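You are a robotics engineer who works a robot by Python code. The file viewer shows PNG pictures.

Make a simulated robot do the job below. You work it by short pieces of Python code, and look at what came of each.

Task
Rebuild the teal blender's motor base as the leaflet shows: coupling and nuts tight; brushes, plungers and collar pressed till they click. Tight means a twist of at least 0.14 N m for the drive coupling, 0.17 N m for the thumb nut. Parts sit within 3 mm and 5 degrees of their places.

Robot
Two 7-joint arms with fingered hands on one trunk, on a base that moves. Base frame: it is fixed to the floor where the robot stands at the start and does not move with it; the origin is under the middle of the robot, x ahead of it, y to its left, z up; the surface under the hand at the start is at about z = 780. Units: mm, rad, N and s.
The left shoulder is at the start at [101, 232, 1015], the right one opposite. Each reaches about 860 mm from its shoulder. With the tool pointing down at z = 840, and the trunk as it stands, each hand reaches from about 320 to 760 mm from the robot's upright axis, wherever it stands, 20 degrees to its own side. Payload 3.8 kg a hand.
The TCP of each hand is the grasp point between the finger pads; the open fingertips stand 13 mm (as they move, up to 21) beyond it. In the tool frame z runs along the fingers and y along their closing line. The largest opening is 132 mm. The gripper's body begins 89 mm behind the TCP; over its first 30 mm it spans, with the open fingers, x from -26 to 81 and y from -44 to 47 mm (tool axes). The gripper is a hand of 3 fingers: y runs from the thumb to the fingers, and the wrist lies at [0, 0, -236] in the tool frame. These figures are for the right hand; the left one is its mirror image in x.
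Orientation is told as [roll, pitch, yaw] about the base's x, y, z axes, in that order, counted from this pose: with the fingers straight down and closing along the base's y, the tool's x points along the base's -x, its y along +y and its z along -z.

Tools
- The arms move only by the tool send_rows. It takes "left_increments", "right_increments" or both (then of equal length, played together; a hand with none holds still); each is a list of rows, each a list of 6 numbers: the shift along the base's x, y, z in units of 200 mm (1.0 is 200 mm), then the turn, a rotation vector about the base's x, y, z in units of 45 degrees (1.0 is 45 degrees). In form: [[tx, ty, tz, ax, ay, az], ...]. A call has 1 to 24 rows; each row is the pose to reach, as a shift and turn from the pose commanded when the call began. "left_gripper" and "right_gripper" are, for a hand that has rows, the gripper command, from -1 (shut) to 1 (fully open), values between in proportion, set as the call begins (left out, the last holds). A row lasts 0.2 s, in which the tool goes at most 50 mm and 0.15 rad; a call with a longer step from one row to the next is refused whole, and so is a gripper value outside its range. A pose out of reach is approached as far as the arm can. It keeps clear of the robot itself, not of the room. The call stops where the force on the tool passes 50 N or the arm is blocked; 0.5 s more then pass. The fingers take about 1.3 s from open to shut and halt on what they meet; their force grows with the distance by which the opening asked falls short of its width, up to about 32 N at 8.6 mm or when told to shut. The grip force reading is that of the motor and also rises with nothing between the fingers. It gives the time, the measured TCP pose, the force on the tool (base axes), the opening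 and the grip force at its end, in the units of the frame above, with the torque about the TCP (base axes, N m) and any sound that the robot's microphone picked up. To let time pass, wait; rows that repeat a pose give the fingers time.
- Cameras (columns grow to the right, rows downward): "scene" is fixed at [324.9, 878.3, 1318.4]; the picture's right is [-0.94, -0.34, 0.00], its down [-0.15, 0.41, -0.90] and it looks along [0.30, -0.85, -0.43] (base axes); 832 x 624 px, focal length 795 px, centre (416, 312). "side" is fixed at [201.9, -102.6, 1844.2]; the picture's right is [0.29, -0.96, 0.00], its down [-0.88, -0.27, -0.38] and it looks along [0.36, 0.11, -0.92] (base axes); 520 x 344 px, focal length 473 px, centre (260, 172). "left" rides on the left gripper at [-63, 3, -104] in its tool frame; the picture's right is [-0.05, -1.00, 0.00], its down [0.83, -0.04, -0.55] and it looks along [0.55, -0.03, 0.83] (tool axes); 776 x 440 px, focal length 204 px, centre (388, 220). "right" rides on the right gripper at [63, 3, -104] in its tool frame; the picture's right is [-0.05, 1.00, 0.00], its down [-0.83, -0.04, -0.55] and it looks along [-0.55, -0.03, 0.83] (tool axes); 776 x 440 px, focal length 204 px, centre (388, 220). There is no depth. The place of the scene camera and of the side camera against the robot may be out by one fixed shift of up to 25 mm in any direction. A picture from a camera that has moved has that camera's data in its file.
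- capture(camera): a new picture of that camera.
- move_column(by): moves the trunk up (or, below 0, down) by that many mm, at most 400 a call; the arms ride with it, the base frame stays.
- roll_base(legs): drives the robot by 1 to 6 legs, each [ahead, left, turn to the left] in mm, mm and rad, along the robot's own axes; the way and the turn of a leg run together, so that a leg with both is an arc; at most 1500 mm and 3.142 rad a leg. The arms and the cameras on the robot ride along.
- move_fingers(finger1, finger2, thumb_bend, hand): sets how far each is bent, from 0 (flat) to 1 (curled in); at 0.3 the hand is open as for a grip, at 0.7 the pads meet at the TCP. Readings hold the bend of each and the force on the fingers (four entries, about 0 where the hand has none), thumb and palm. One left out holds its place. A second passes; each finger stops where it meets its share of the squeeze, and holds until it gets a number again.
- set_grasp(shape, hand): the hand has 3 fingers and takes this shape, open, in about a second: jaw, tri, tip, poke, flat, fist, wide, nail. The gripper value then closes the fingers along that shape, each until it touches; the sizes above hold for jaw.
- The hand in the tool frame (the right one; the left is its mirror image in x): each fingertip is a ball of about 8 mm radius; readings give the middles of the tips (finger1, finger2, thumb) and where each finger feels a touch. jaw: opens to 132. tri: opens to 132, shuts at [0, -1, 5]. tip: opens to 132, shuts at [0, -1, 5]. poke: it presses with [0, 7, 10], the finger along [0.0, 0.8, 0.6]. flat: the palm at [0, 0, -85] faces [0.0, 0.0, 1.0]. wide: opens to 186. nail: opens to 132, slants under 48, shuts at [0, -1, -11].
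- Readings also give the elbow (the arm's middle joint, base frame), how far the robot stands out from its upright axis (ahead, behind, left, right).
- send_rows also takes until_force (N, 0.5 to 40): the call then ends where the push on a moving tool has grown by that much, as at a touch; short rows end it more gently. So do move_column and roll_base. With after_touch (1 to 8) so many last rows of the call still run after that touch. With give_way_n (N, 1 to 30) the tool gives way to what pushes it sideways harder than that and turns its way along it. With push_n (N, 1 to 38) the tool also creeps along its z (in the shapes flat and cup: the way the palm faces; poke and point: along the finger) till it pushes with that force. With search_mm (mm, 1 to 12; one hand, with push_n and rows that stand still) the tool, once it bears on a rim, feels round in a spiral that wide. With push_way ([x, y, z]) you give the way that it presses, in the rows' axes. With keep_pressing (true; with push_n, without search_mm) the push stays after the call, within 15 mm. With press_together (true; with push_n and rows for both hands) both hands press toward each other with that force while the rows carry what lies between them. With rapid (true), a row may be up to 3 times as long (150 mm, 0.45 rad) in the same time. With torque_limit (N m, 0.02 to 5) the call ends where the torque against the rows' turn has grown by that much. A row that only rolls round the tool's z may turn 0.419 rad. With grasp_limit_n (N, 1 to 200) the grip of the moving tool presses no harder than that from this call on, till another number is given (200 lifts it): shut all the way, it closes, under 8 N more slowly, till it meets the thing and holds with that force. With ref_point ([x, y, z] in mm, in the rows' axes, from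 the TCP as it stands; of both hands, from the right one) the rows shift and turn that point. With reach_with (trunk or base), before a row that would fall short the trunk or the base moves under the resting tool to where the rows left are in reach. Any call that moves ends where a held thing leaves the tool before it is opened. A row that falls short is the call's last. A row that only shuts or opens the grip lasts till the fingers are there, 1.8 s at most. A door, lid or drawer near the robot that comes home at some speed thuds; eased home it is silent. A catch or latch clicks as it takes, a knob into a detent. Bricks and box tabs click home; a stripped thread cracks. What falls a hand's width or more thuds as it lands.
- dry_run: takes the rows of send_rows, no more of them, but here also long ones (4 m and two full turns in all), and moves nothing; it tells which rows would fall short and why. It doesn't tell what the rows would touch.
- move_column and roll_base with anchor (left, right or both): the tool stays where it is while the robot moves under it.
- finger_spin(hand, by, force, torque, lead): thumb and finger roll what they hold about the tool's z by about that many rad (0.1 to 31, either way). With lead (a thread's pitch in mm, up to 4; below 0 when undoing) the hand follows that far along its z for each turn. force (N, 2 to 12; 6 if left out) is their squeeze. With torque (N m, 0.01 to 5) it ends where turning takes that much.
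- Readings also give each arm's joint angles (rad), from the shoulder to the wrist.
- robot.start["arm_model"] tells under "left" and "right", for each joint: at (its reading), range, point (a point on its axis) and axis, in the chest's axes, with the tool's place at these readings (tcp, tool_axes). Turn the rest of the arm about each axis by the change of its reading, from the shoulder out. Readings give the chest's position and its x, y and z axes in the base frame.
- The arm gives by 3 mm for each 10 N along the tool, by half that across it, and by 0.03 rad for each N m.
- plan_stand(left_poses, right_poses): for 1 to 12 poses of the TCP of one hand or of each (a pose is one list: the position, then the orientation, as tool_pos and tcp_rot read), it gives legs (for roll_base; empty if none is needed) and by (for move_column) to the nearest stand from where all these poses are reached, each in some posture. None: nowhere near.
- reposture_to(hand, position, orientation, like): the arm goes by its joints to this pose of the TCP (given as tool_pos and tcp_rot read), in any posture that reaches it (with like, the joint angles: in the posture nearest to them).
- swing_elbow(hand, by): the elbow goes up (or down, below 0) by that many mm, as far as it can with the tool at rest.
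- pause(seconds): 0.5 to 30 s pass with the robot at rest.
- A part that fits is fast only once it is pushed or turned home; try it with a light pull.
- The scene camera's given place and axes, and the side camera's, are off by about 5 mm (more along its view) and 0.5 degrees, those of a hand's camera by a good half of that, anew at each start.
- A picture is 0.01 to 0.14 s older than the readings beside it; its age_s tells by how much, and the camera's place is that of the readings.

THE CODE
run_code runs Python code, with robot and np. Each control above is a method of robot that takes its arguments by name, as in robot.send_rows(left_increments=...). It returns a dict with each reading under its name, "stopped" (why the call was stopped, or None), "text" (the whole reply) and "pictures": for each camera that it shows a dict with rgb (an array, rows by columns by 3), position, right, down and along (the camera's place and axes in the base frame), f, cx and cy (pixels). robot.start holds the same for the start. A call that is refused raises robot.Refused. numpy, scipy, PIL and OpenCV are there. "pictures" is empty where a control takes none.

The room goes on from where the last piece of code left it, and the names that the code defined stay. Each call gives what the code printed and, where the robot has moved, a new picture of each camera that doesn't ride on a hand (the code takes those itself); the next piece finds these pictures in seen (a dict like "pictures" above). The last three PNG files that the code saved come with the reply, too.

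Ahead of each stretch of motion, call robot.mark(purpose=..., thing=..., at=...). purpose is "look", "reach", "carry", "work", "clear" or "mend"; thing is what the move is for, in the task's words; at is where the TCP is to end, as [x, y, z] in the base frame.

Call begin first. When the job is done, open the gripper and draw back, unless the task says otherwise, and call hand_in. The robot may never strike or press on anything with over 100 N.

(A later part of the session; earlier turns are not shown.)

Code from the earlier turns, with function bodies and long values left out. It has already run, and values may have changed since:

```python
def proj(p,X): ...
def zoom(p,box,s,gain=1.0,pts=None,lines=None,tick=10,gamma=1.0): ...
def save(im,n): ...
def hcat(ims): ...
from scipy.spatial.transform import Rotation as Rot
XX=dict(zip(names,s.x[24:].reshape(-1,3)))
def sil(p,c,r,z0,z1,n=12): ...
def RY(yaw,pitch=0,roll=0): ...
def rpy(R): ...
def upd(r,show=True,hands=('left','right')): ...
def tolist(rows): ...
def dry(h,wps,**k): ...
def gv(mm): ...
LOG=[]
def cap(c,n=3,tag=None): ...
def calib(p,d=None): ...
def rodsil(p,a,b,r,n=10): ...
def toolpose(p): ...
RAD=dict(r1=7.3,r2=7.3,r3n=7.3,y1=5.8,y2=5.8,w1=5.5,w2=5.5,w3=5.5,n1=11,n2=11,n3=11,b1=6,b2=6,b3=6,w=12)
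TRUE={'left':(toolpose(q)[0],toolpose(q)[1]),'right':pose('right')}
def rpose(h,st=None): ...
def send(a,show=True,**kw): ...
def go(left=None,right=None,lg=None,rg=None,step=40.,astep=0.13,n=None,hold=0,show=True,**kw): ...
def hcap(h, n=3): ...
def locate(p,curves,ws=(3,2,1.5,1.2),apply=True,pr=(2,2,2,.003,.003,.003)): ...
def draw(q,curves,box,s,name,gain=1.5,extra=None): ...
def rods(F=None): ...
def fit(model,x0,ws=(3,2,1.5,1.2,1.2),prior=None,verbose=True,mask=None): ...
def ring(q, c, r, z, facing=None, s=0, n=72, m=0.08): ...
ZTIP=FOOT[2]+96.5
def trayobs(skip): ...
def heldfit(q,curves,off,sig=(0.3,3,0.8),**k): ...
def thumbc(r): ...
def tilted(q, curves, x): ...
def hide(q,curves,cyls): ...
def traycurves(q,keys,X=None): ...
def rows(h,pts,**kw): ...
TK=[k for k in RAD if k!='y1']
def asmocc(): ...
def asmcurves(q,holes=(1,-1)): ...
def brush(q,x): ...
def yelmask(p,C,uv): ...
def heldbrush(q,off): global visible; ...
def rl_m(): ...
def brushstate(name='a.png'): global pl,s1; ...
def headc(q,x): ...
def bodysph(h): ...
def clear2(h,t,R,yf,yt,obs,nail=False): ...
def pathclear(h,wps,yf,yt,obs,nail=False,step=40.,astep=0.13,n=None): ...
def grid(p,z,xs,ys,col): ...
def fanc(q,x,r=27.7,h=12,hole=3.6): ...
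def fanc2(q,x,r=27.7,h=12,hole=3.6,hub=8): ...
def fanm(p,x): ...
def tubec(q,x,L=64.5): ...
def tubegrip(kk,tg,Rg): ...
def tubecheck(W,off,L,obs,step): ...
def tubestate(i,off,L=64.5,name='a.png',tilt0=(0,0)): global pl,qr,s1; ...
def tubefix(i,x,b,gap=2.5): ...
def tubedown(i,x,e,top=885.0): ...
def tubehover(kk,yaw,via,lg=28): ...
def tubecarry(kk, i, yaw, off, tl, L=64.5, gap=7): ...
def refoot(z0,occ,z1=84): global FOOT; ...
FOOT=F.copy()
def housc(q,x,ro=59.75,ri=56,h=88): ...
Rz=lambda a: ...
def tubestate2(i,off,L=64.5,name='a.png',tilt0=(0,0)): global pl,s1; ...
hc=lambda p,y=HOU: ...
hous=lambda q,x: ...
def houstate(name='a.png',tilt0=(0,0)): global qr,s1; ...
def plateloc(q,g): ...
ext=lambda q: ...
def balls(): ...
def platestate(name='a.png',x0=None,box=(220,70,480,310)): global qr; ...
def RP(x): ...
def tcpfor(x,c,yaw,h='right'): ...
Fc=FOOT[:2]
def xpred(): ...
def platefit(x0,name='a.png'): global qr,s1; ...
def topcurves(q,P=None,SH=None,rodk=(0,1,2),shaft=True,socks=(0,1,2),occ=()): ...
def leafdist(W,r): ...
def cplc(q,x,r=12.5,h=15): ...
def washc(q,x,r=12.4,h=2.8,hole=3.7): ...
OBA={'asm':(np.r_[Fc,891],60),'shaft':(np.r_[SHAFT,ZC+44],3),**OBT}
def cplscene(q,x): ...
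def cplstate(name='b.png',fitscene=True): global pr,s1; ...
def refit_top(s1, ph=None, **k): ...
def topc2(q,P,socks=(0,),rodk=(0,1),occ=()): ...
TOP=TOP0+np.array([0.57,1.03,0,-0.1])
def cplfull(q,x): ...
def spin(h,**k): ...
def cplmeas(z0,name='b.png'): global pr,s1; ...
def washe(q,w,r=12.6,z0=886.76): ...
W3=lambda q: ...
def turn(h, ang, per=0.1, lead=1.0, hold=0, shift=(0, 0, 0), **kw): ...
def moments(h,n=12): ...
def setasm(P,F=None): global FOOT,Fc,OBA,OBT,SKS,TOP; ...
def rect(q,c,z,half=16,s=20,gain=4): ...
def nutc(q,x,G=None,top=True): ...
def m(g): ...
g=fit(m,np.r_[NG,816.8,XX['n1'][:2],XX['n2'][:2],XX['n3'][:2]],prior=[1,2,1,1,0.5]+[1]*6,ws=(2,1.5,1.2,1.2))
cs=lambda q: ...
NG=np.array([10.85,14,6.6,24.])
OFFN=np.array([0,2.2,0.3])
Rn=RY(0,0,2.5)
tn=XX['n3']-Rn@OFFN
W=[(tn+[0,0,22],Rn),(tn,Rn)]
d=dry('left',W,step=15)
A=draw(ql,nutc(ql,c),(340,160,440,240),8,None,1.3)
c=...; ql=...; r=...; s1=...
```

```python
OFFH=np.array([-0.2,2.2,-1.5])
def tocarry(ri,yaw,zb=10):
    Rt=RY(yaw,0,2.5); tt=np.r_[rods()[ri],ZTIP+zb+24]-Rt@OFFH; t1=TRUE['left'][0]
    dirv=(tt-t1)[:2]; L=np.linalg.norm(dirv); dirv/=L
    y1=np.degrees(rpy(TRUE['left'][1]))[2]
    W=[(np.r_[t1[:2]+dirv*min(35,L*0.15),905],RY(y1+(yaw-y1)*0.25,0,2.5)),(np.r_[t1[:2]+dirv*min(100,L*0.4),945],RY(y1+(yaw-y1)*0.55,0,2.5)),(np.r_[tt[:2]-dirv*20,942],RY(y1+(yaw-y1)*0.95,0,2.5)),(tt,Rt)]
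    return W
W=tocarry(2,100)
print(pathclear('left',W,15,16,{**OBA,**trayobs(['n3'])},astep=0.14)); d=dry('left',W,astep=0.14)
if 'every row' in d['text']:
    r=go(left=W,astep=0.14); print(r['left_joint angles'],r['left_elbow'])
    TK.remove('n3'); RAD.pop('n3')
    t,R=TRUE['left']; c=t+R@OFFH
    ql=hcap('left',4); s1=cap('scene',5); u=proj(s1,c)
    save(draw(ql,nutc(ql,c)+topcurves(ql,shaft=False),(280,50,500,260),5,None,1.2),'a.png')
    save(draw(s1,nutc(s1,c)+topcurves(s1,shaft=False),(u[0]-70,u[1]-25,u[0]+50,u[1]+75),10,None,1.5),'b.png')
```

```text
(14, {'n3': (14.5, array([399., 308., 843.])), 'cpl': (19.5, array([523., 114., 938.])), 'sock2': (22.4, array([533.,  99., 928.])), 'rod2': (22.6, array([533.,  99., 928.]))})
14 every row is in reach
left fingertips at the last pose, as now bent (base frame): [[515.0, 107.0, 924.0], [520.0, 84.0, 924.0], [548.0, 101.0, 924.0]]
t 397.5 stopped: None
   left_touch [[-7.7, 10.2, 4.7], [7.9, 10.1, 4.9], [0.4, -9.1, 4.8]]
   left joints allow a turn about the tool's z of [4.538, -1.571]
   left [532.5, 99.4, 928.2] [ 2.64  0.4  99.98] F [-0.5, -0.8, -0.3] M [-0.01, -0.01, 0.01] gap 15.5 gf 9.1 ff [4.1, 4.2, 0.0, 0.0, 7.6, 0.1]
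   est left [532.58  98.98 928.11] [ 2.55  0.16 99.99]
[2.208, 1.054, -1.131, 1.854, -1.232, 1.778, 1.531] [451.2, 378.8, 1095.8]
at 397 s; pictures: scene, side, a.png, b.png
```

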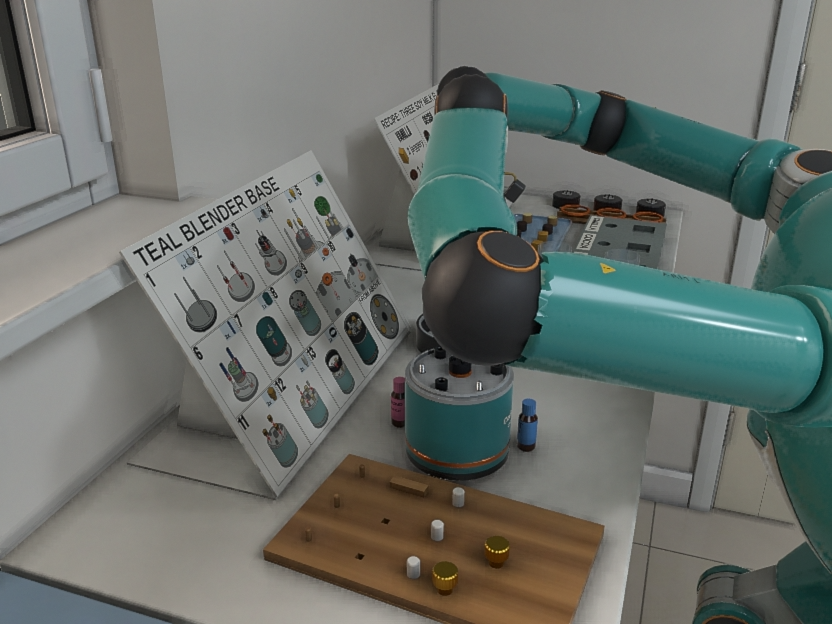

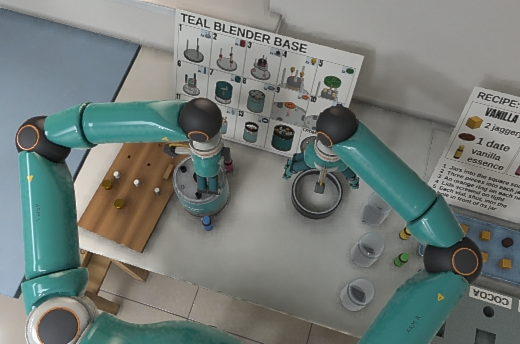

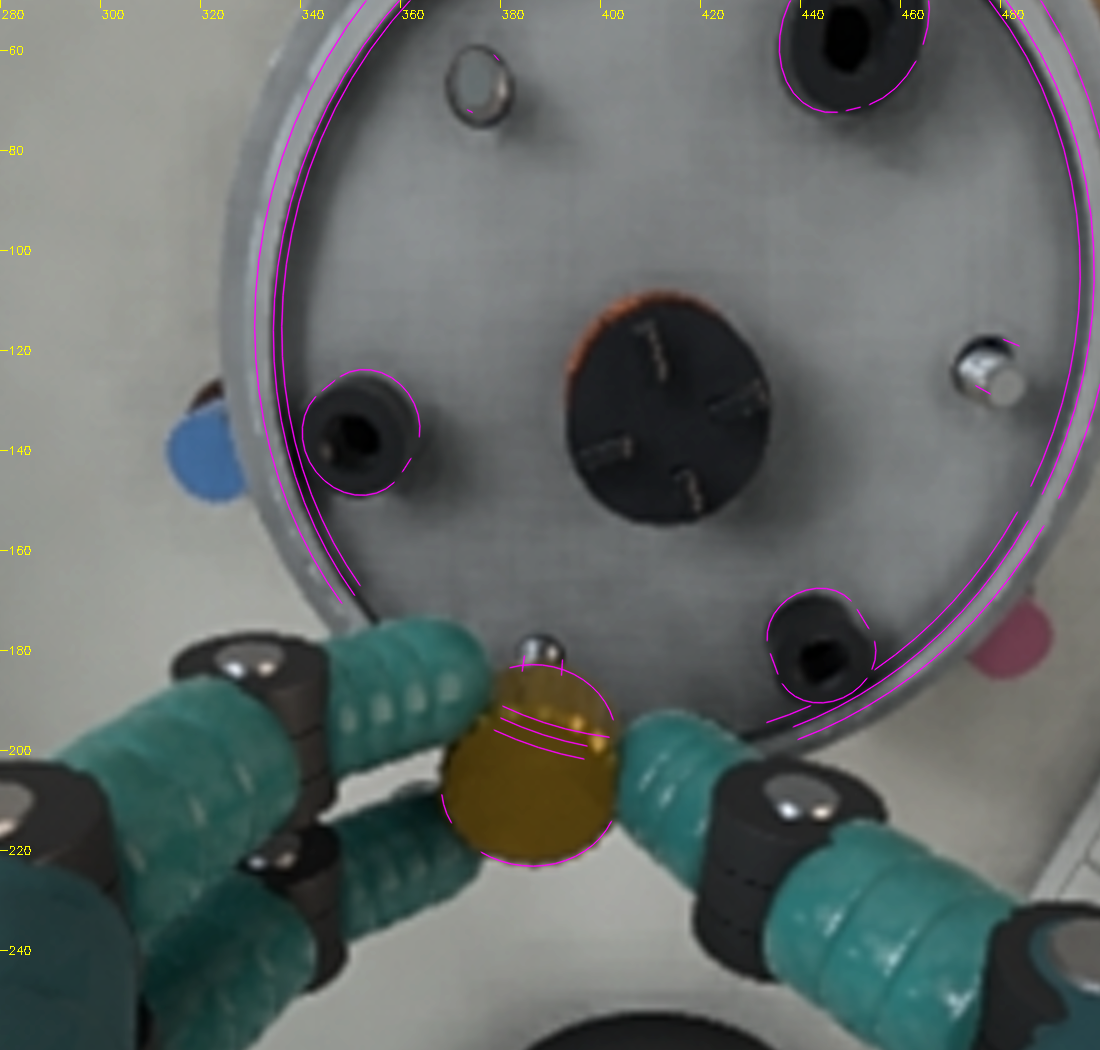

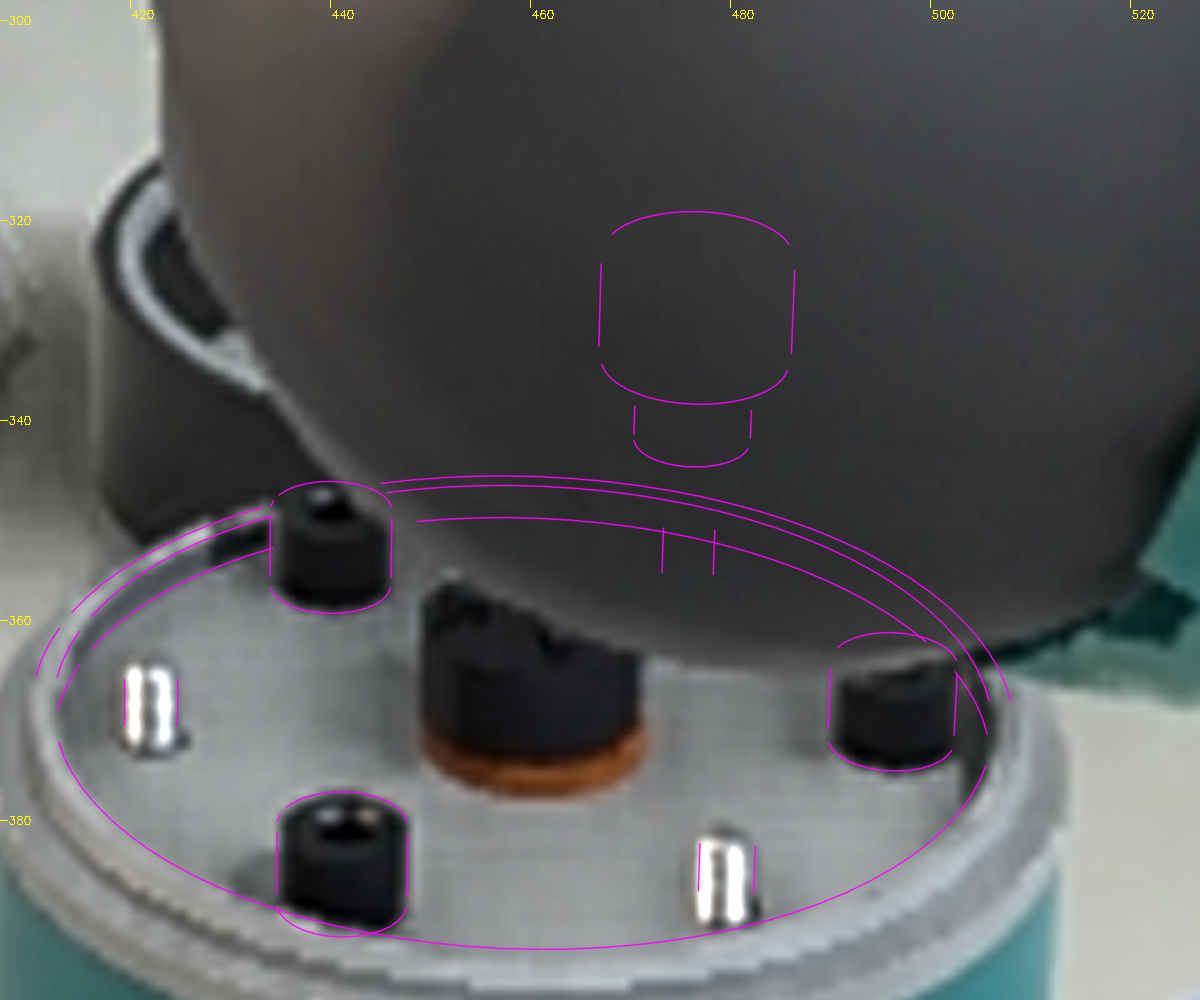

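```python
def rodc(q,F,ks=(0,1,2),tip=True):
    o=[]; rr=rods(F)
    for i in ks:
        o+=rodsil(q,[*rr[i],888.5],[*rr[i],ZTIP-1.5],2.93,6)
        if tip: o+=[ring(q,rr[i],2.8,ZTIP-0.2,False,0,20)]
    return o
def nutheld(q,x5): return tilted(q,lambda q,z:nutc(q,z),x5)
t,R=TRUE['left']; c=t+R@OFFH
oc=[(c[:2],11.3,c[2]-14,c[2]),(Fc,12.5,889,903)]
ql=locate(hcap('left',5),lambda q:topcurves(q,shaft=False,rodk=(),occ=oc)); t,R=toolpose(ql); c=t+R@OFFH
sfree=calib([p for p in LOG if p['cam']=='scene' and abs(p['st']['time_s']-394.3)<0.1][-1])
F=fit(lambda F:[(ql,C) for C in hide(ql,rodc(ql,[F[0],F[1],0,F[2]]),oc)]+[(sfree,C) for C in rodc(sfree,[F[0],F[1],0,F[2]],tip=False)],FOOT[[0,1,3]],prior=(1,1,1.5),ws=(1.5,1.2,1,1))
F4=np.array([F[0],F[1],799.15,F[2]]); print(rods(F4),rods())
x5=fit(lambda x:[(ql,C) for C in nutheld(ql,x)],np.r_[c,0,0],prior=(1,1,0.7,.06,.06)); bot=x5[:3]+Rot.from_rotvec([x5[3],x5[4],0]).apply([0,0,-24])
print('tool',R.T@(x5[:3]-t),'tilt',np.degrees(x5[3:]),'bottom',bot,'err',rods(F4)[2]-bot[:2])
save(hcat([zoom(ql,(360,170,415,230),15,2.0),draw(ql,nutheld(ql,x5)+rodc(ql,F4),(360,170,415,230),15,None,2.0)]),'a.png')
save(hcat([draw(ql,rodc(ql,F4),(360,52,390,82),18,None,1.5),draw(ql,rodc(ql,F4),(463,110,493,140),18,None,1.5),draw(sfree,rodc(sfree,F4,tip=False),(412,340,492,395),10,None,1.0)]),'b.png')
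```

```text
locate shift [ 0.68  1.51 -0.6 ] [-0.33  0.2   0.09] -> tool [532.99  99.9  927.84] [  2.81   0.45 100.08]
fit [538.12 138.41  17.74] n 83 medres 0.25
[[577.08 150.88]
 [507.85 165.92]
 [529.44  98.45]] [[577.32 151.69]
 [507.87 165.66]
 [530.5   98.53]]
fit [530.82  99.85 929.87   0.02  -0.03] n 38 medres 0.16
tool [-0.31  2.24 -1.92] tilt [ 1.32 -1.8 ] bottom [531.58 100.4  905.89] err [-2.14 -1.95]
at 397 s; pictures: a.png, b.png
```

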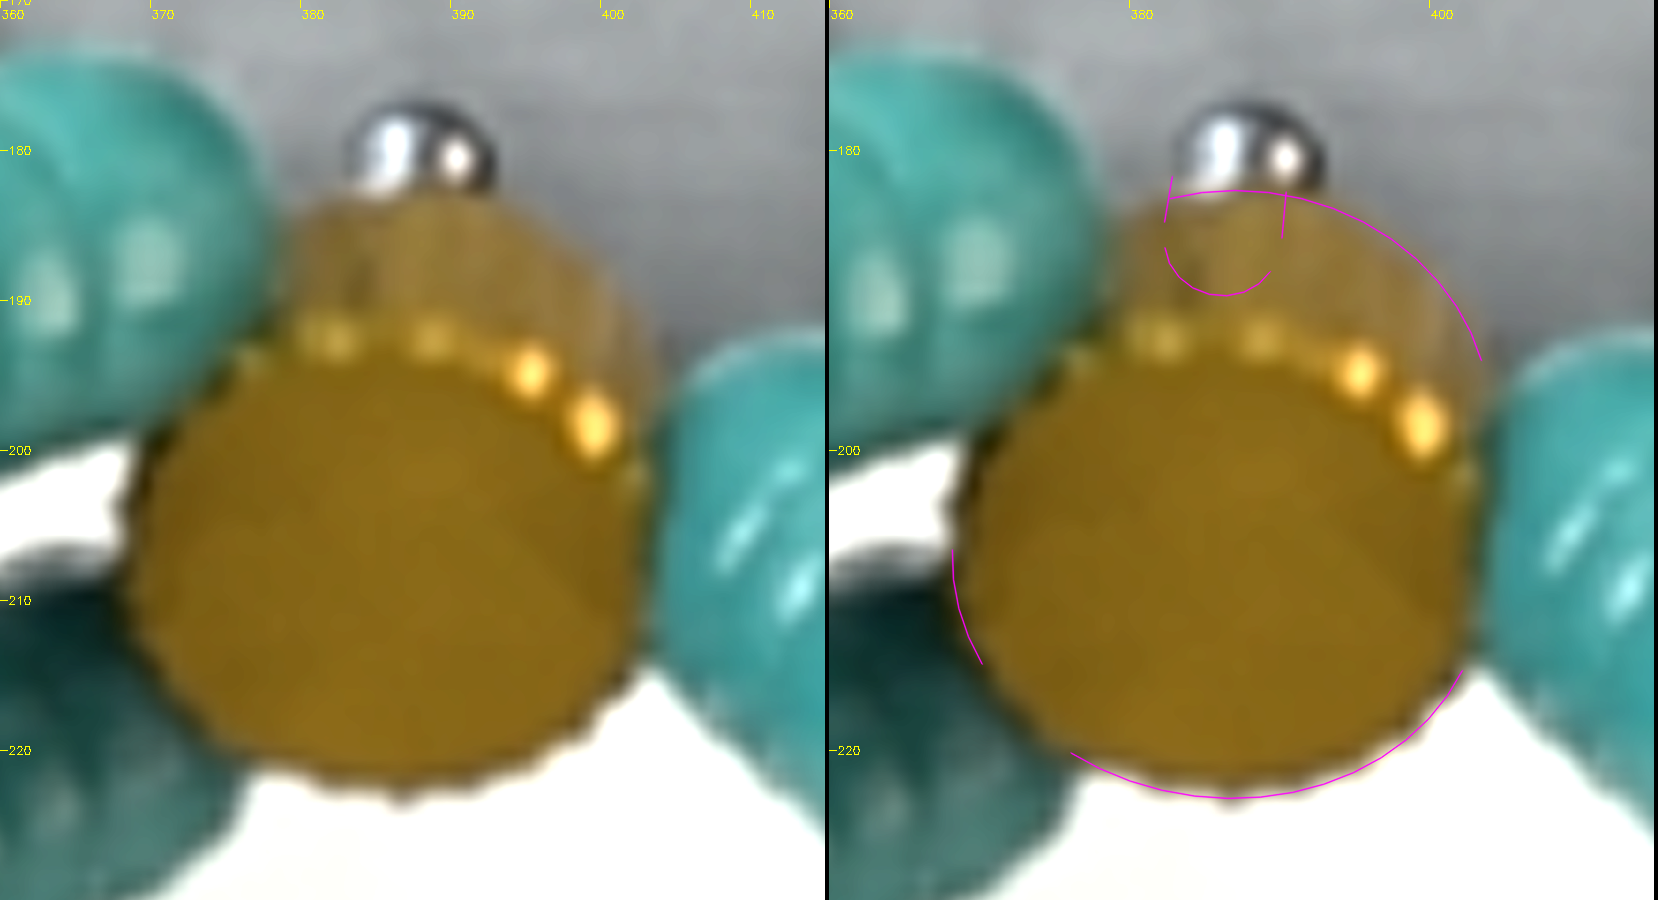

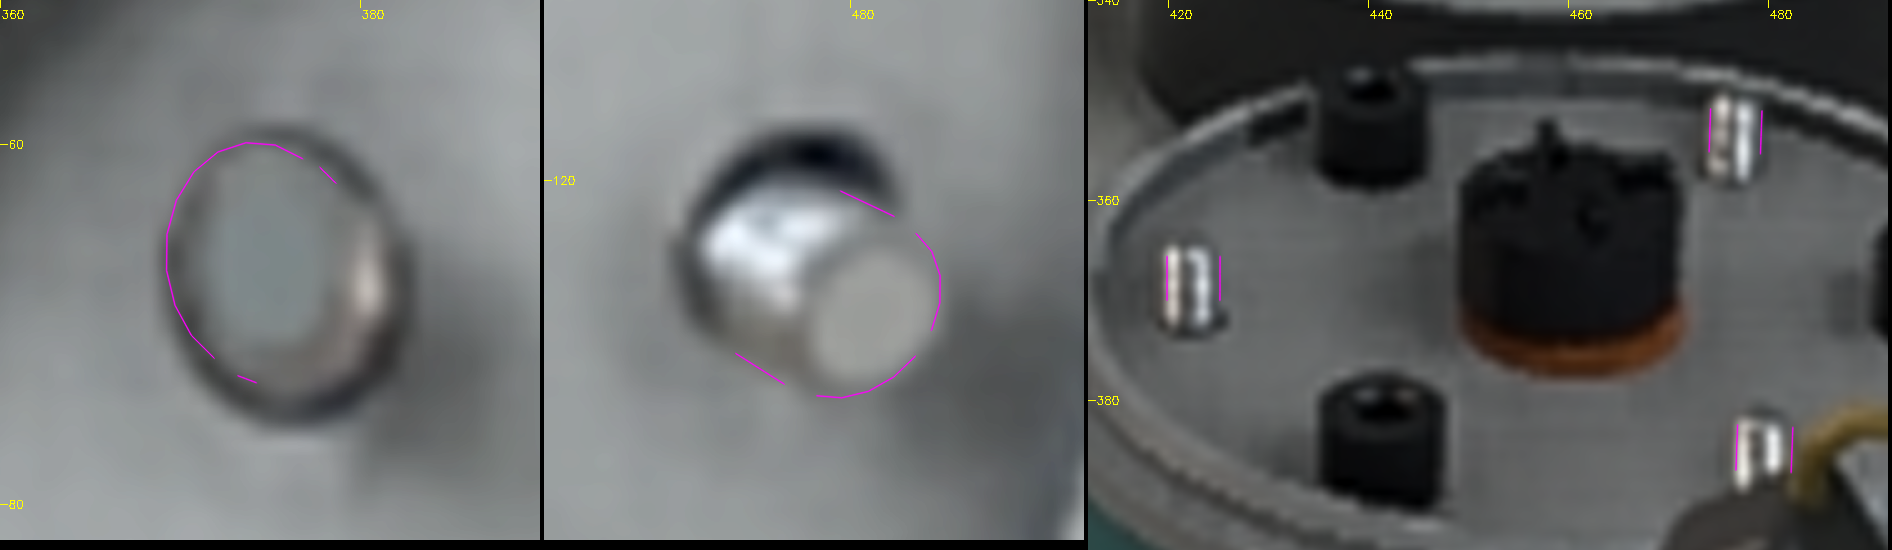

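```python
setasm(TOP,[538.55,138.5,799.15,18.2]); print(rods())
BOT=R.T@(np.array([531.45,100.15,905.9])-t); TOPN=R.T@(x5[:3]-t); print('bottom in tool',BOT)
def nutstate(ri,name='a.png',extra=()):
    global ql
    t,R=TRUE['left']; c=t+R@TOPN
    oc=[(c[:2],11.3,c[2]-14,c[2]),(Fc,12.5,889,903)]+[(rods()[j],11.5,887,911.5) for j in DONE]
    ql=locate(hcap('left',4),lambda q:topcurves(q,shaft=False,rodk=(),occ=oc)+list(extra and extra(q))); t,R=toolpose(ql); c=t+R@TOPN; b=t+R@BOT
    x=fit(lambda x:[(ql,C) for C in nutc(ql,x)],c,prior=(1,1,0.5))
    print('nut top',x,'moved in tool',R.T@(x-c),'bottom',b,'err',rods()[ri]-b[:2])
    save(draw(ql,nutc(ql,x)+topcurves(ql,shaft=False,occ=oc),(290,60,500,270),5,None,1.5),name); return b,rods()[ri]-b[:2]
DONE=[]
R2=RY(100,0.2,4.2); t2=np.r_[rods()[2],ZTIP+2.2]-R2@BOT
r=go(left=[(t2,R2)],n=3,hold=1)
b,e=nutstate(2)
```

```text
[[577.4  151.27]
 [508.06 165.76]
 [530.19  98.46]]
bottom in tool [-0.69  0.39 21.98]
t 398.4 stopped: None
   left_touch [[-7.9, 10.0, 5.5], [7.9, 10.2, 4.8], [-0.5, -9.5, 4.5]]
   left joints allow a turn about the tool's z of [4.538, -1.571]
   left [532.3, 97.4, 919.1] [ 3.78  0.11 99.92] F [0.2, -0.2, -0.2] M [-0.03, -0.01, 0.01] gap 15.5 gf 9.2 ff [4.4, 4.0, 0.0, 0.1, 7.9, 0.0]
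   est left [532.26  98.2  919.74] [  4.19   0.2  100.  ]
   locate shift [-0.46 -0.71 -0.69] [-0.08  0.1   0.16] -> tool [531.8   97.37 919.12] [  4.3    0.26 100.16]
fit [529.88  98.04 921.89] n 39 medres 0.18
nut top [529.88  98.04 921.89] moved in tool [-0.68 -0.26 -0.71] bottom [529.69  97.59 897.23] err [0.49 0.87]
at 398 s; pictures: scene, side, a.png
```

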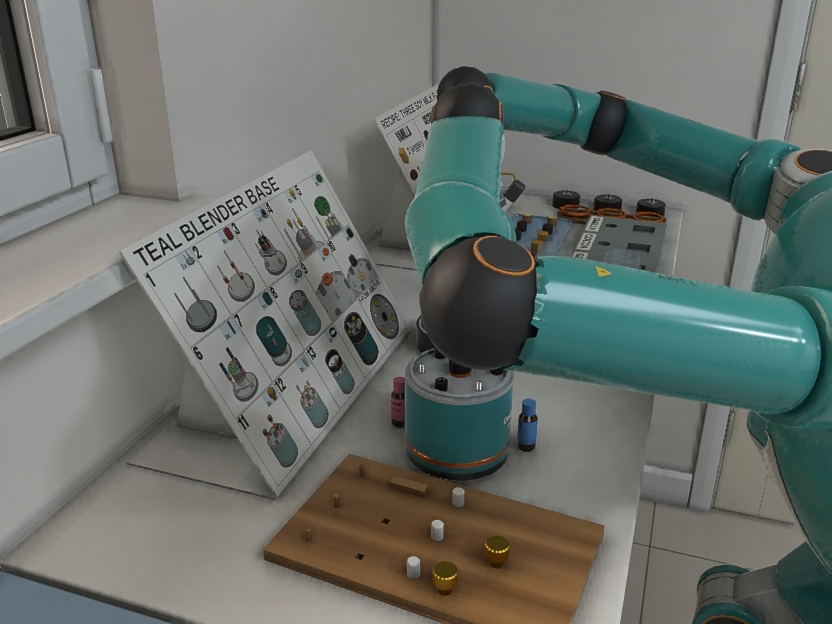

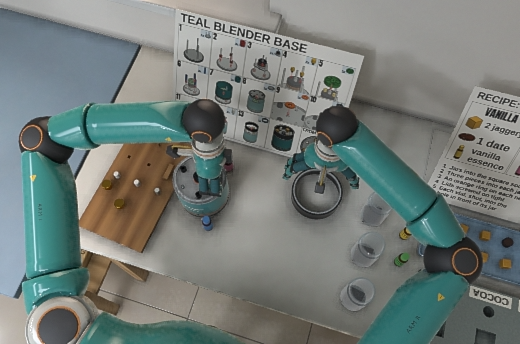

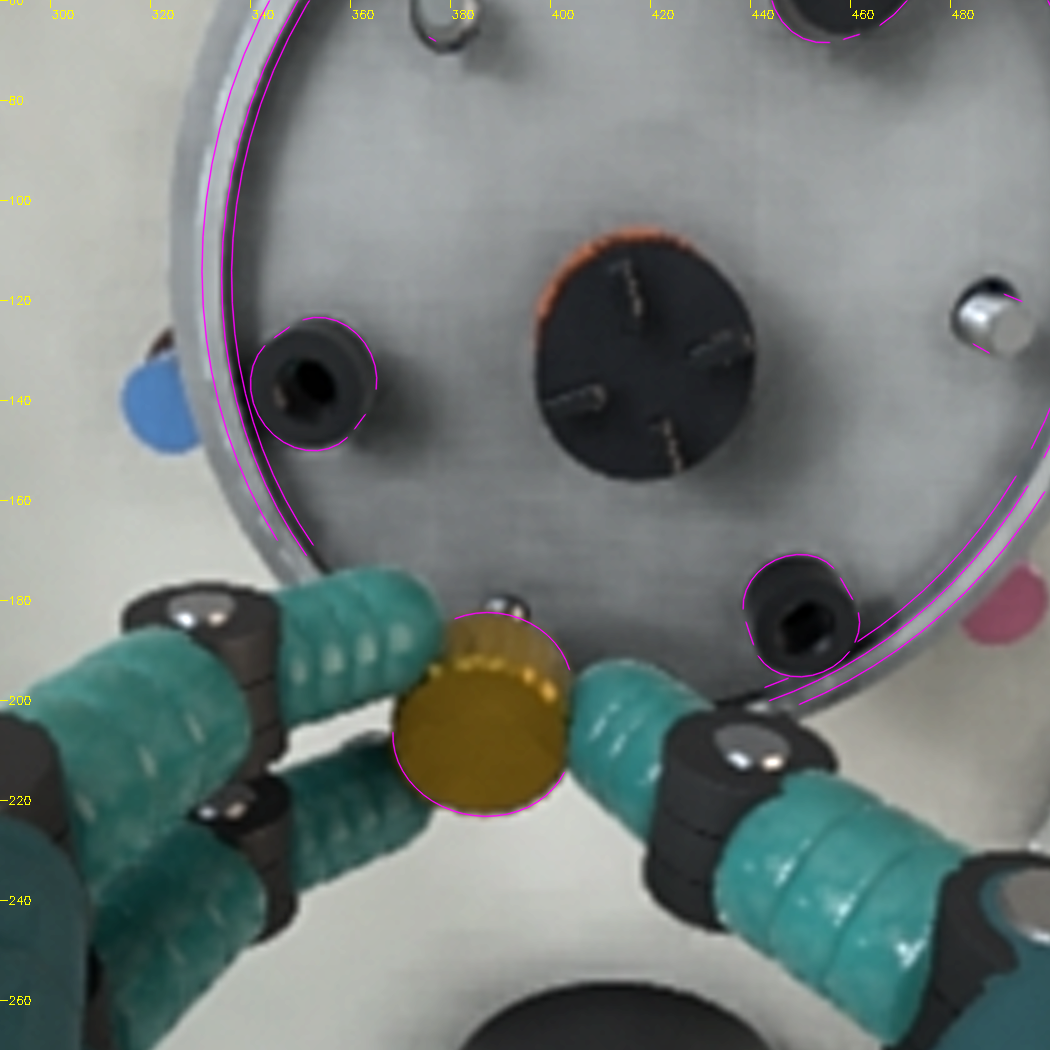

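```python
dx,dy=0.4,0.6
r=rows('left',[[dx,dy,-0.5]]+[[dx,dy,-0.5-0.8*(i+1)] for i in range(12)],until_force=2.5)
b,e=nutstate(2)
```

```text
t 400.8 stopped: stopped in row 9 (left hand): the force on the tool changed by as much as was asked; the commanded pose now lies on the row's line, as far along as the tool got
   left_touch [[-8.3, 10.2, 4.7], [6.3, 11.1, 4.7], [0.0, -8.6, 4.3]]
   left joints allow a turn about the tool's z of [4.538, -1.571]
   stopped in row 9 (left hand) the force on the tool changed by as much as was asked; the commanded pose now lies on the row's line, as far along as the tool got
   left [532.4, 98.7, 913.7] [ 3.78  0.11 99.92] F [-0.5, 1.2, -1.0] M [0.03, -0.01, 0.03] gap 15.5 gf 8.8 ff [5.1, 4.0, 0.1, 0.0, 7.6, 0.1]
   est left [532.4  98.7 913.7] [  4.3    0.26 100.16]
   locate shift [-0.05  0.15 -0.53] [-0.06 -0.03 -0.41] -> tool [531.96  98.69 913.25] [ 4.28  0.32 99.75]
fit [530.    99.14 915.49] n 37 medres 0.12
nut top [530.    99.14 915.49] moved in tool [-0.45 -0.22 -0.18] bottom [529.86  98.9  891.36] err [ 0.33 -0.44]
at 401 s; pictures: scene, side, a.png
```

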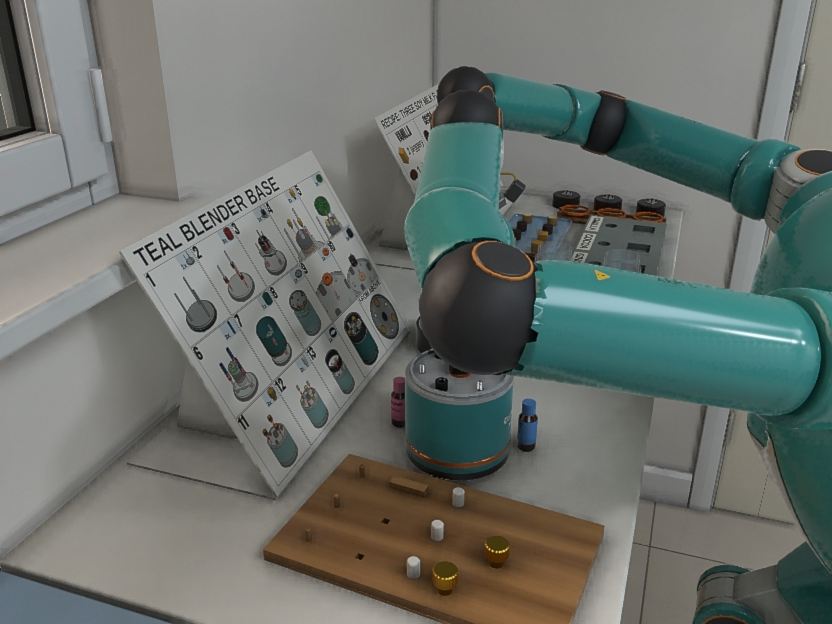

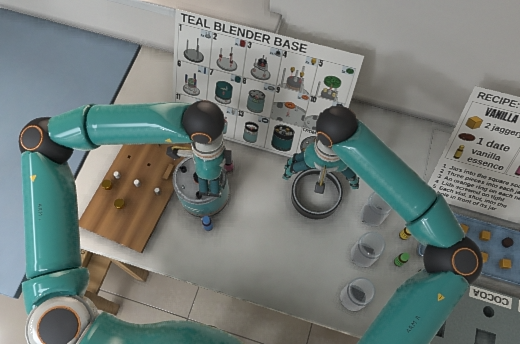

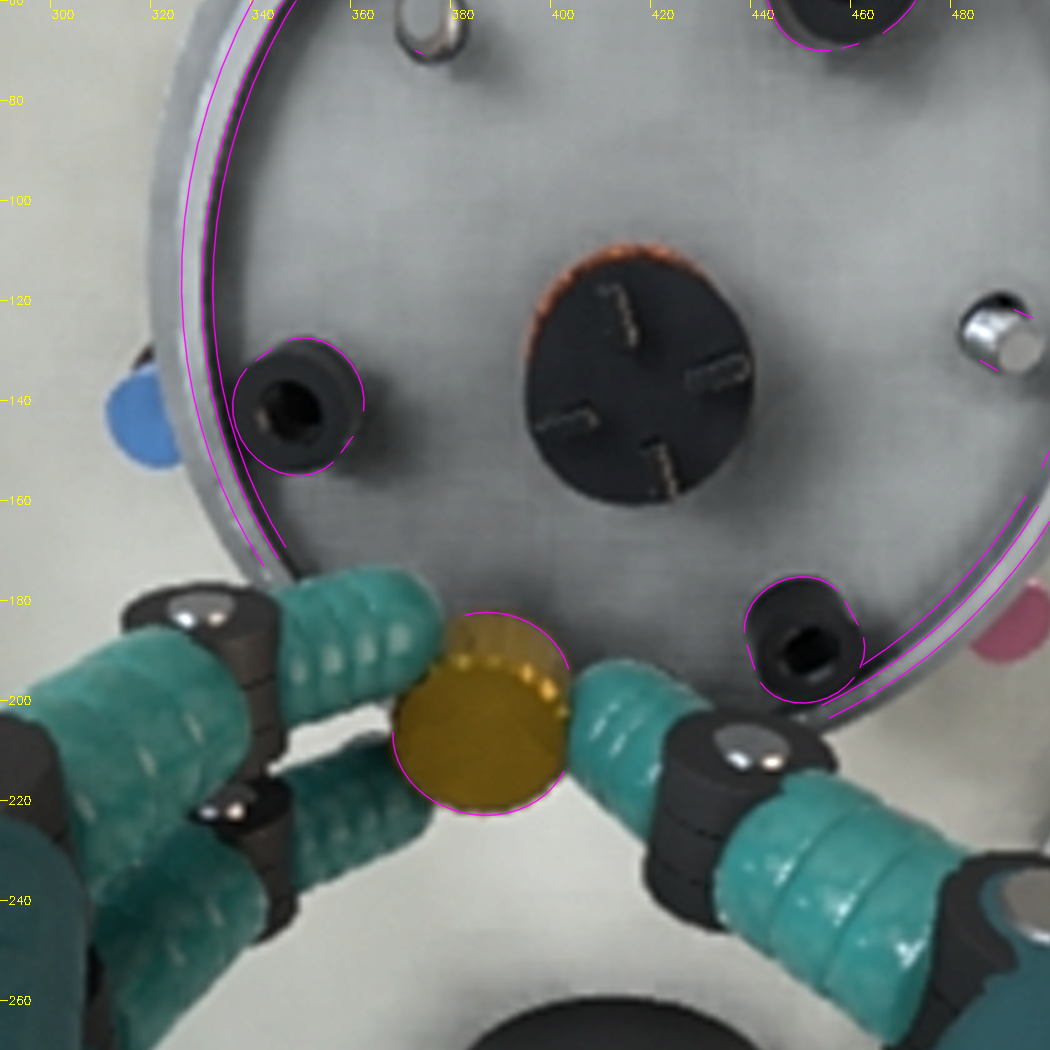

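```python
def startthread(ri,ang=3.45,push=0.7):
    t,R=TRUE['left']; b=t+R@BOT; ref=np.r_[(b[:2]+rods()[ri])/2-t[:2],0]
    n=int(np.ceil(ang/0.145)); a=np.linspace(0,ang,n+1)[1:]
    rws=[[0,0,(-push*min(1,(i+1)/2)-ai/(2*np.pi))/200,0,0,-ai/(np.pi/4)] for i,ai in enumerate(a)]
    robot.mark(purpose='work',thing='thumb nut',at=[float(rods()[ri][0]),float(rods()[ri][1]),910.])
    r=robot.send_rows(left_increments=tolist(rws),ref_point=[float(v) for v in ref],torque_limit=0.1); upd(r,True,['left'])
    done=ang if not r['stopped'] else (-Rot.from_matrix(rpose('left')[1]@R.T).as_rotvec()[2])%(2*np.pi)
    Q=Rot.from_rotvec([0,0,-done]).as_matrix(); TRUE['left']=(t+ref-Q@ref+[0,0,-push-done/(2*np.pi)],Q@R); print('   turned',done,r['left_joint angles'],r['left_elbow'])
    return done
TOT=startthread(2)
b,e=nutstate(2)
```

```text
t 406.0 stopped: None
   left_touch [[-7.5, 9.8, 3.9], [7.4, 10.8, 4.0], [0.4, -10.0, 3.9]]
   left joints allow a turn about the tool's z of [1.047, -4.887]
   left [529.1, 99.0, 912.6] [  3.9   -0.11 -97.8 ] F [-1.4, -1.0, -1.7] M [-0.02, 0.03, 0.01] gap 15.5 gf 9.4 ff [4.7, 4.5, 0.1, 0.1, 8.3, 0.0]
   turned 3.45 [2.176, 1.073, -1.101, 1.984, -1.335, 1.744, -1.838] [447.7, 385.9, 1085.8]
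   locate shift [0.43 0.87 2.58] [-0.89  0.2  -0.03] -> tool [528.27  98.48 913.6 ] [  4.21  -0.59 -97.94]
fit [529.37  96.79 916.87] n 38 medres 0.12
nut top [529.37  96.79 916.87] moved in tool [-1.25 -0.68 -1.22] bottom [530.13  97.3  891.73] err [0.05 1.16]
at 406 s; pictures: scene, side, a.png
```

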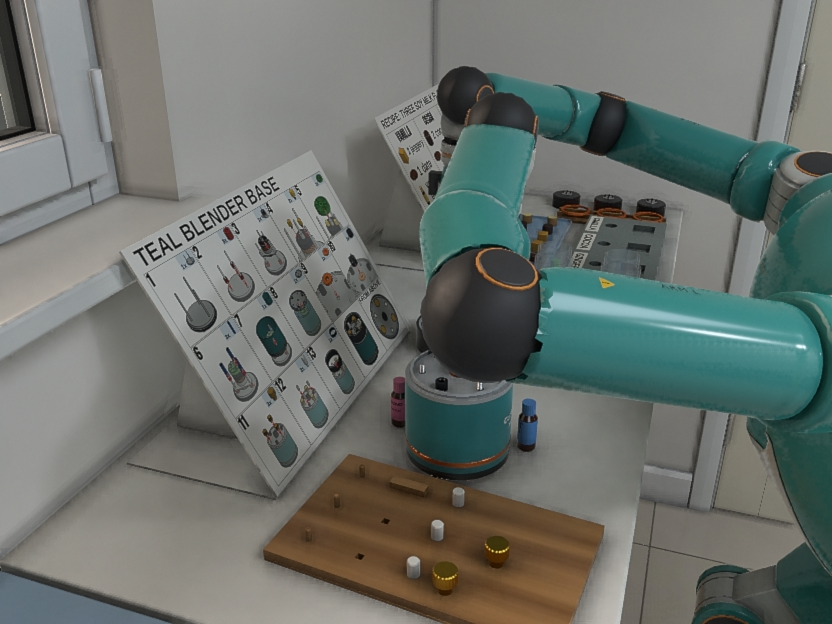

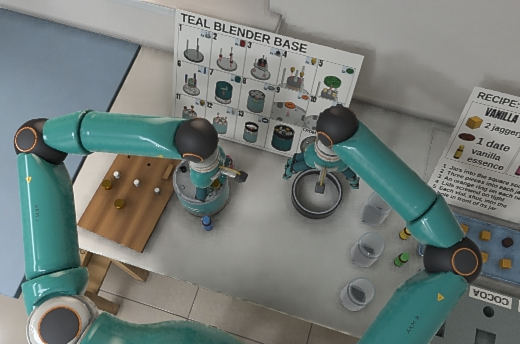

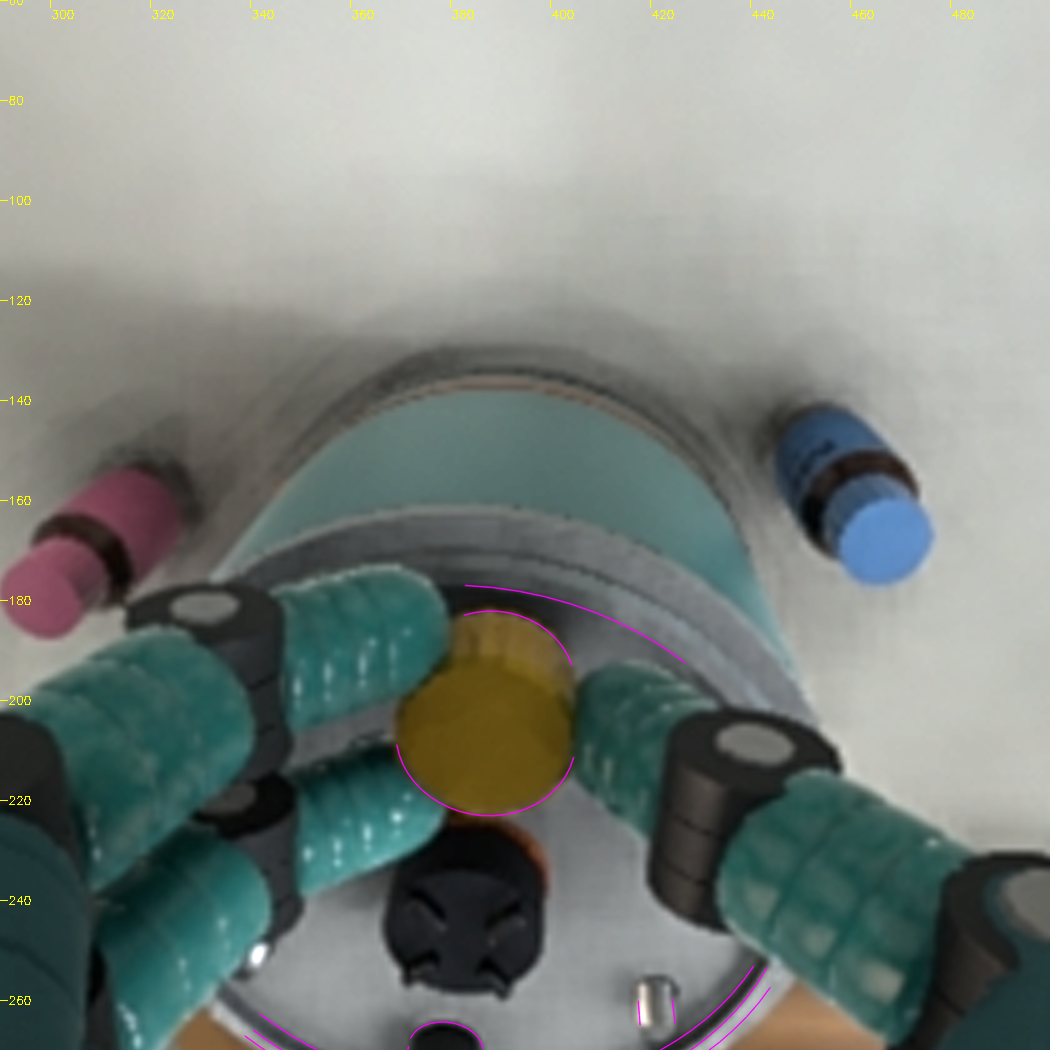

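```python
TRUE['left']=(np.array([528.2,99.2,912.1]),RY(-97.8,0.1,4.2))
def mkrows(h,poses):
    p0,Ra=TRUE[h]; out=[]; prev=np.zeros(3)
    for t,R in poses:
        rv=Rot.from_matrix(R@Ra.T).as_rotvec(); nn=np.linalg.norm(rv)
        if nn>1e-6:
            alt=rv*(1-2*np.pi/nn)
            if np.linalg.norm(alt-prev)<np.linalg.norm(rv-prev): rv=alt
        prev=rv; out.append(list((np.array(t)-p0)/200)+list(rv/(np.pi/4)))
    return tolist(out)
def ramp(ang,per=0.41):
    n=max(2,int(np.ceil(abs(ang)/per-0.9))); v=np.r_[0.45,np.ones(n),0.45]; return np.cumsum(v)/v.sum()*ang
def unwind(xy,z,y0,y1,lift=6,gap=25,show=False):
    t,R=TRUE['left']; zl=max(t[2],z)+lift; P=[(t,R)]
    P.append((np.r_[xy,zl],RY(y0)))
    for a in ramp(np.radians(y1-y0)): P.append((np.r_[xy,zl],RY(y0+np.degrees(a))))
    P.append((np.r_[xy,z],RY(y1)))
    r=robot.send_rows(left_increments=mkrows('left',P),left_gripper=gv(gap)); upd(r,show,['left'])
    if r['stopped']: print('STOPPED',r['text']); TRUE['left']=rpose('left')
    else: TRUE['left']=P[-1]
    return r
ztop=914.8
r=unwind(rods()[2],ztop+0.3,-97.8,135,show=True); print(r['left_joint angles'],r['left_elbow'])
def nutlook(ri,ztop,name='a.png',loc=True):
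    global ql
    oc=[(rods()[ri],11.3,ztop-14,ztop),(Fc,12.5,889,903)]+[(rods()[j],11.5,887,911.5) for j in DONE]
    ql=hcap('left',4)
    if loc: ql=locate(ql,lambda q:topcurves(q,shaft=False,rodk=(),occ=oc),apply=False)
    t,R=toolpose(ql)
    x=fit(lambda x:[(ql,C) for C in nutc(ql,x)],np.r_[rods()[ri],ztop],prior=(1,1,0.7),verbose=False); o=R.T@(x-t)
    print('nut top',x,'in tool',o)
    if name: save(draw(ql,nutc(ql,x)+topcurves(ql,shaft=False,occ=oc),(290,60,500,270),5,None,1.5),name)
    return x,o
x,o=nutlook(2,ztop)
```

```text
t 410.0 stopped: None
   left joints allow a turn about the tool's z of [5.236, -1.047]
   left [530.8, 97.1, 916.3] [ -0.4   -0.23 135.28] F [-0.1, 0.5, 0.1] M [0.0, -0.01, -0.02] gap 24.6 gf 0.0 ff [0.0, 0.0, 0.1, 0.0, 0.0, 0.0]
[2.471, 1.103, -1.515, 1.915, -1.159, 1.536, 2.108] [429.7, 377.5, 1154.3]
   locate shift [ 0.23 -0.94  0.46] [ 0.11 -0.03 -0.04] -> tool [530.44  97.69 915.51] [ -0.1   -0.06 134.96]
nut top [528.66  99.19 916.23] in tool [-2.32  0.21 -0.72]
at 410 s; pictures: scene, side, a.png
```

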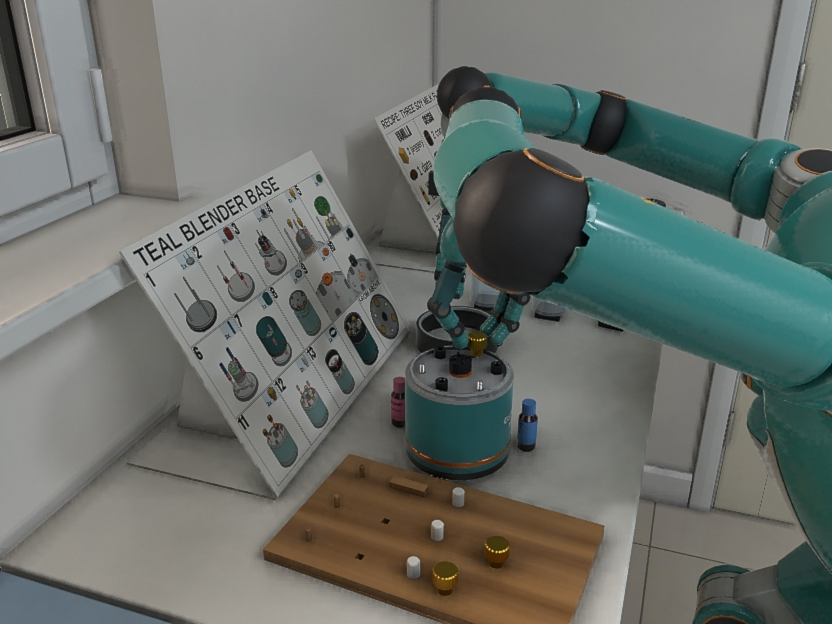

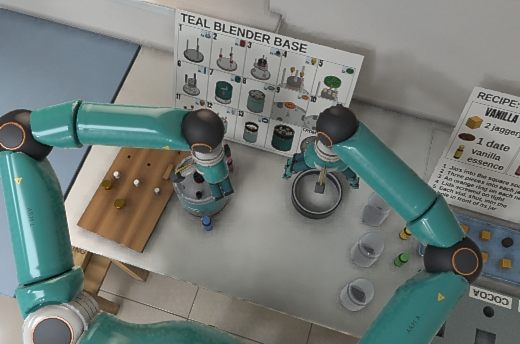

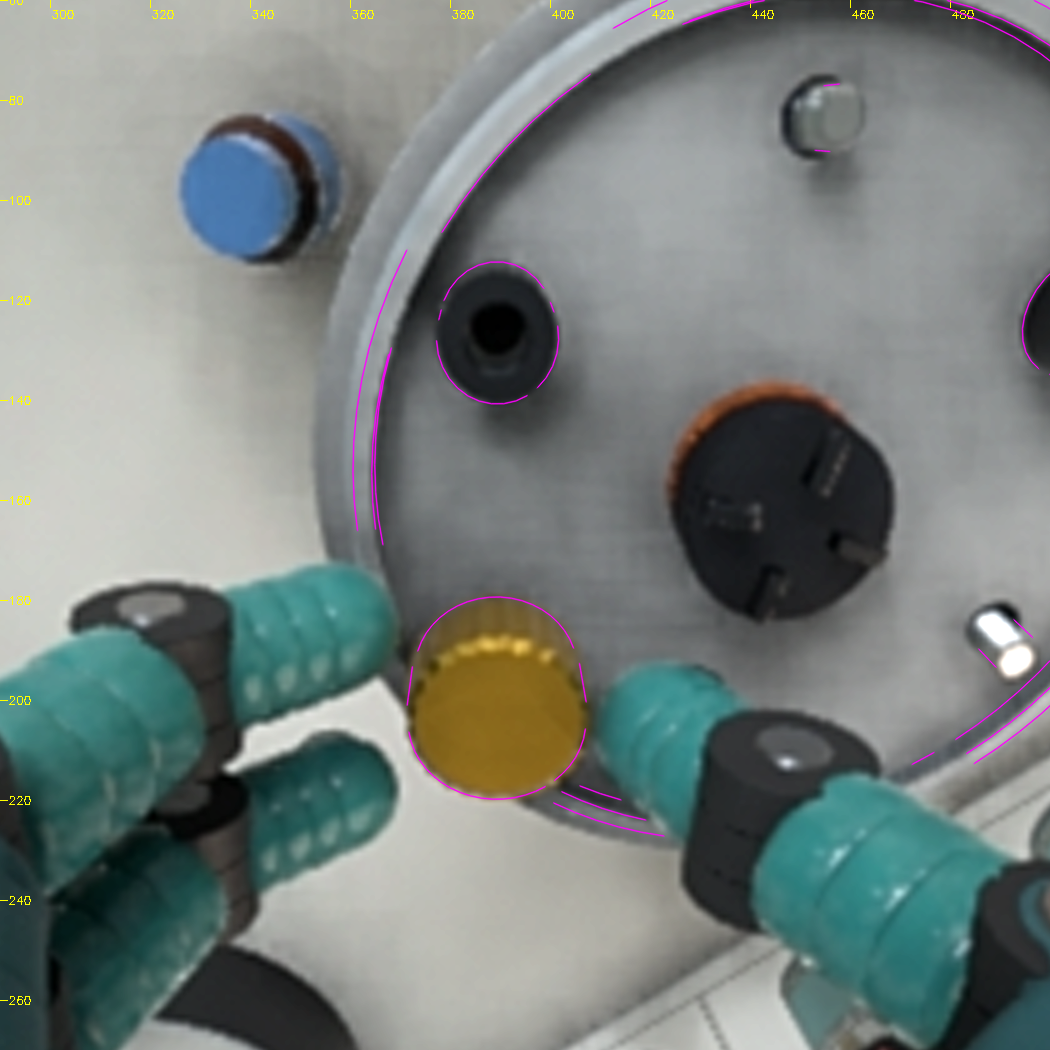

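```python
s1=cap('scene',5); print(refit_top(s1,socks=(0,2),rodk=(0,1)))
def nutboth(x0,name='a.png'):
    t,R=toolpose(ql)
    x=fit(lambda x:[(ql,C) for C in nutc(ql,x)]+[(s1,C) for C in nutc(s1,x)],x0,prior=(1,1,1),ws=(1.5,1.2,1,1)); u=proj(s1,x); print('nut',x,'in tool',R.T@(x-t))
    save(hcat([draw(ql,nutc(ql,x),(360,170,415,230),13,None,1.6),zoom(s1,(u[0]-20,u[1]-12,u[0]+20,u[1]+32),14,2.0),draw(s1,nutc(s1,x),(u[0]-20,u[1]-12,u[0]+20,u[1]+32),14,None,2.0)]),name); return x
x=nutboth(np.r_[529.5,98.5,914.8])
```

```text
fit [538.26 138.57  18.94] n 232 medres 0.27
[538.26 138.57  18.94]
fit [529.21  98.33 914.22] n 130 medres 0.17
nut [529.21  98.33 914.22] in tool [-1.32  0.42  1.29]
at 410 s; pictures: a.png
```

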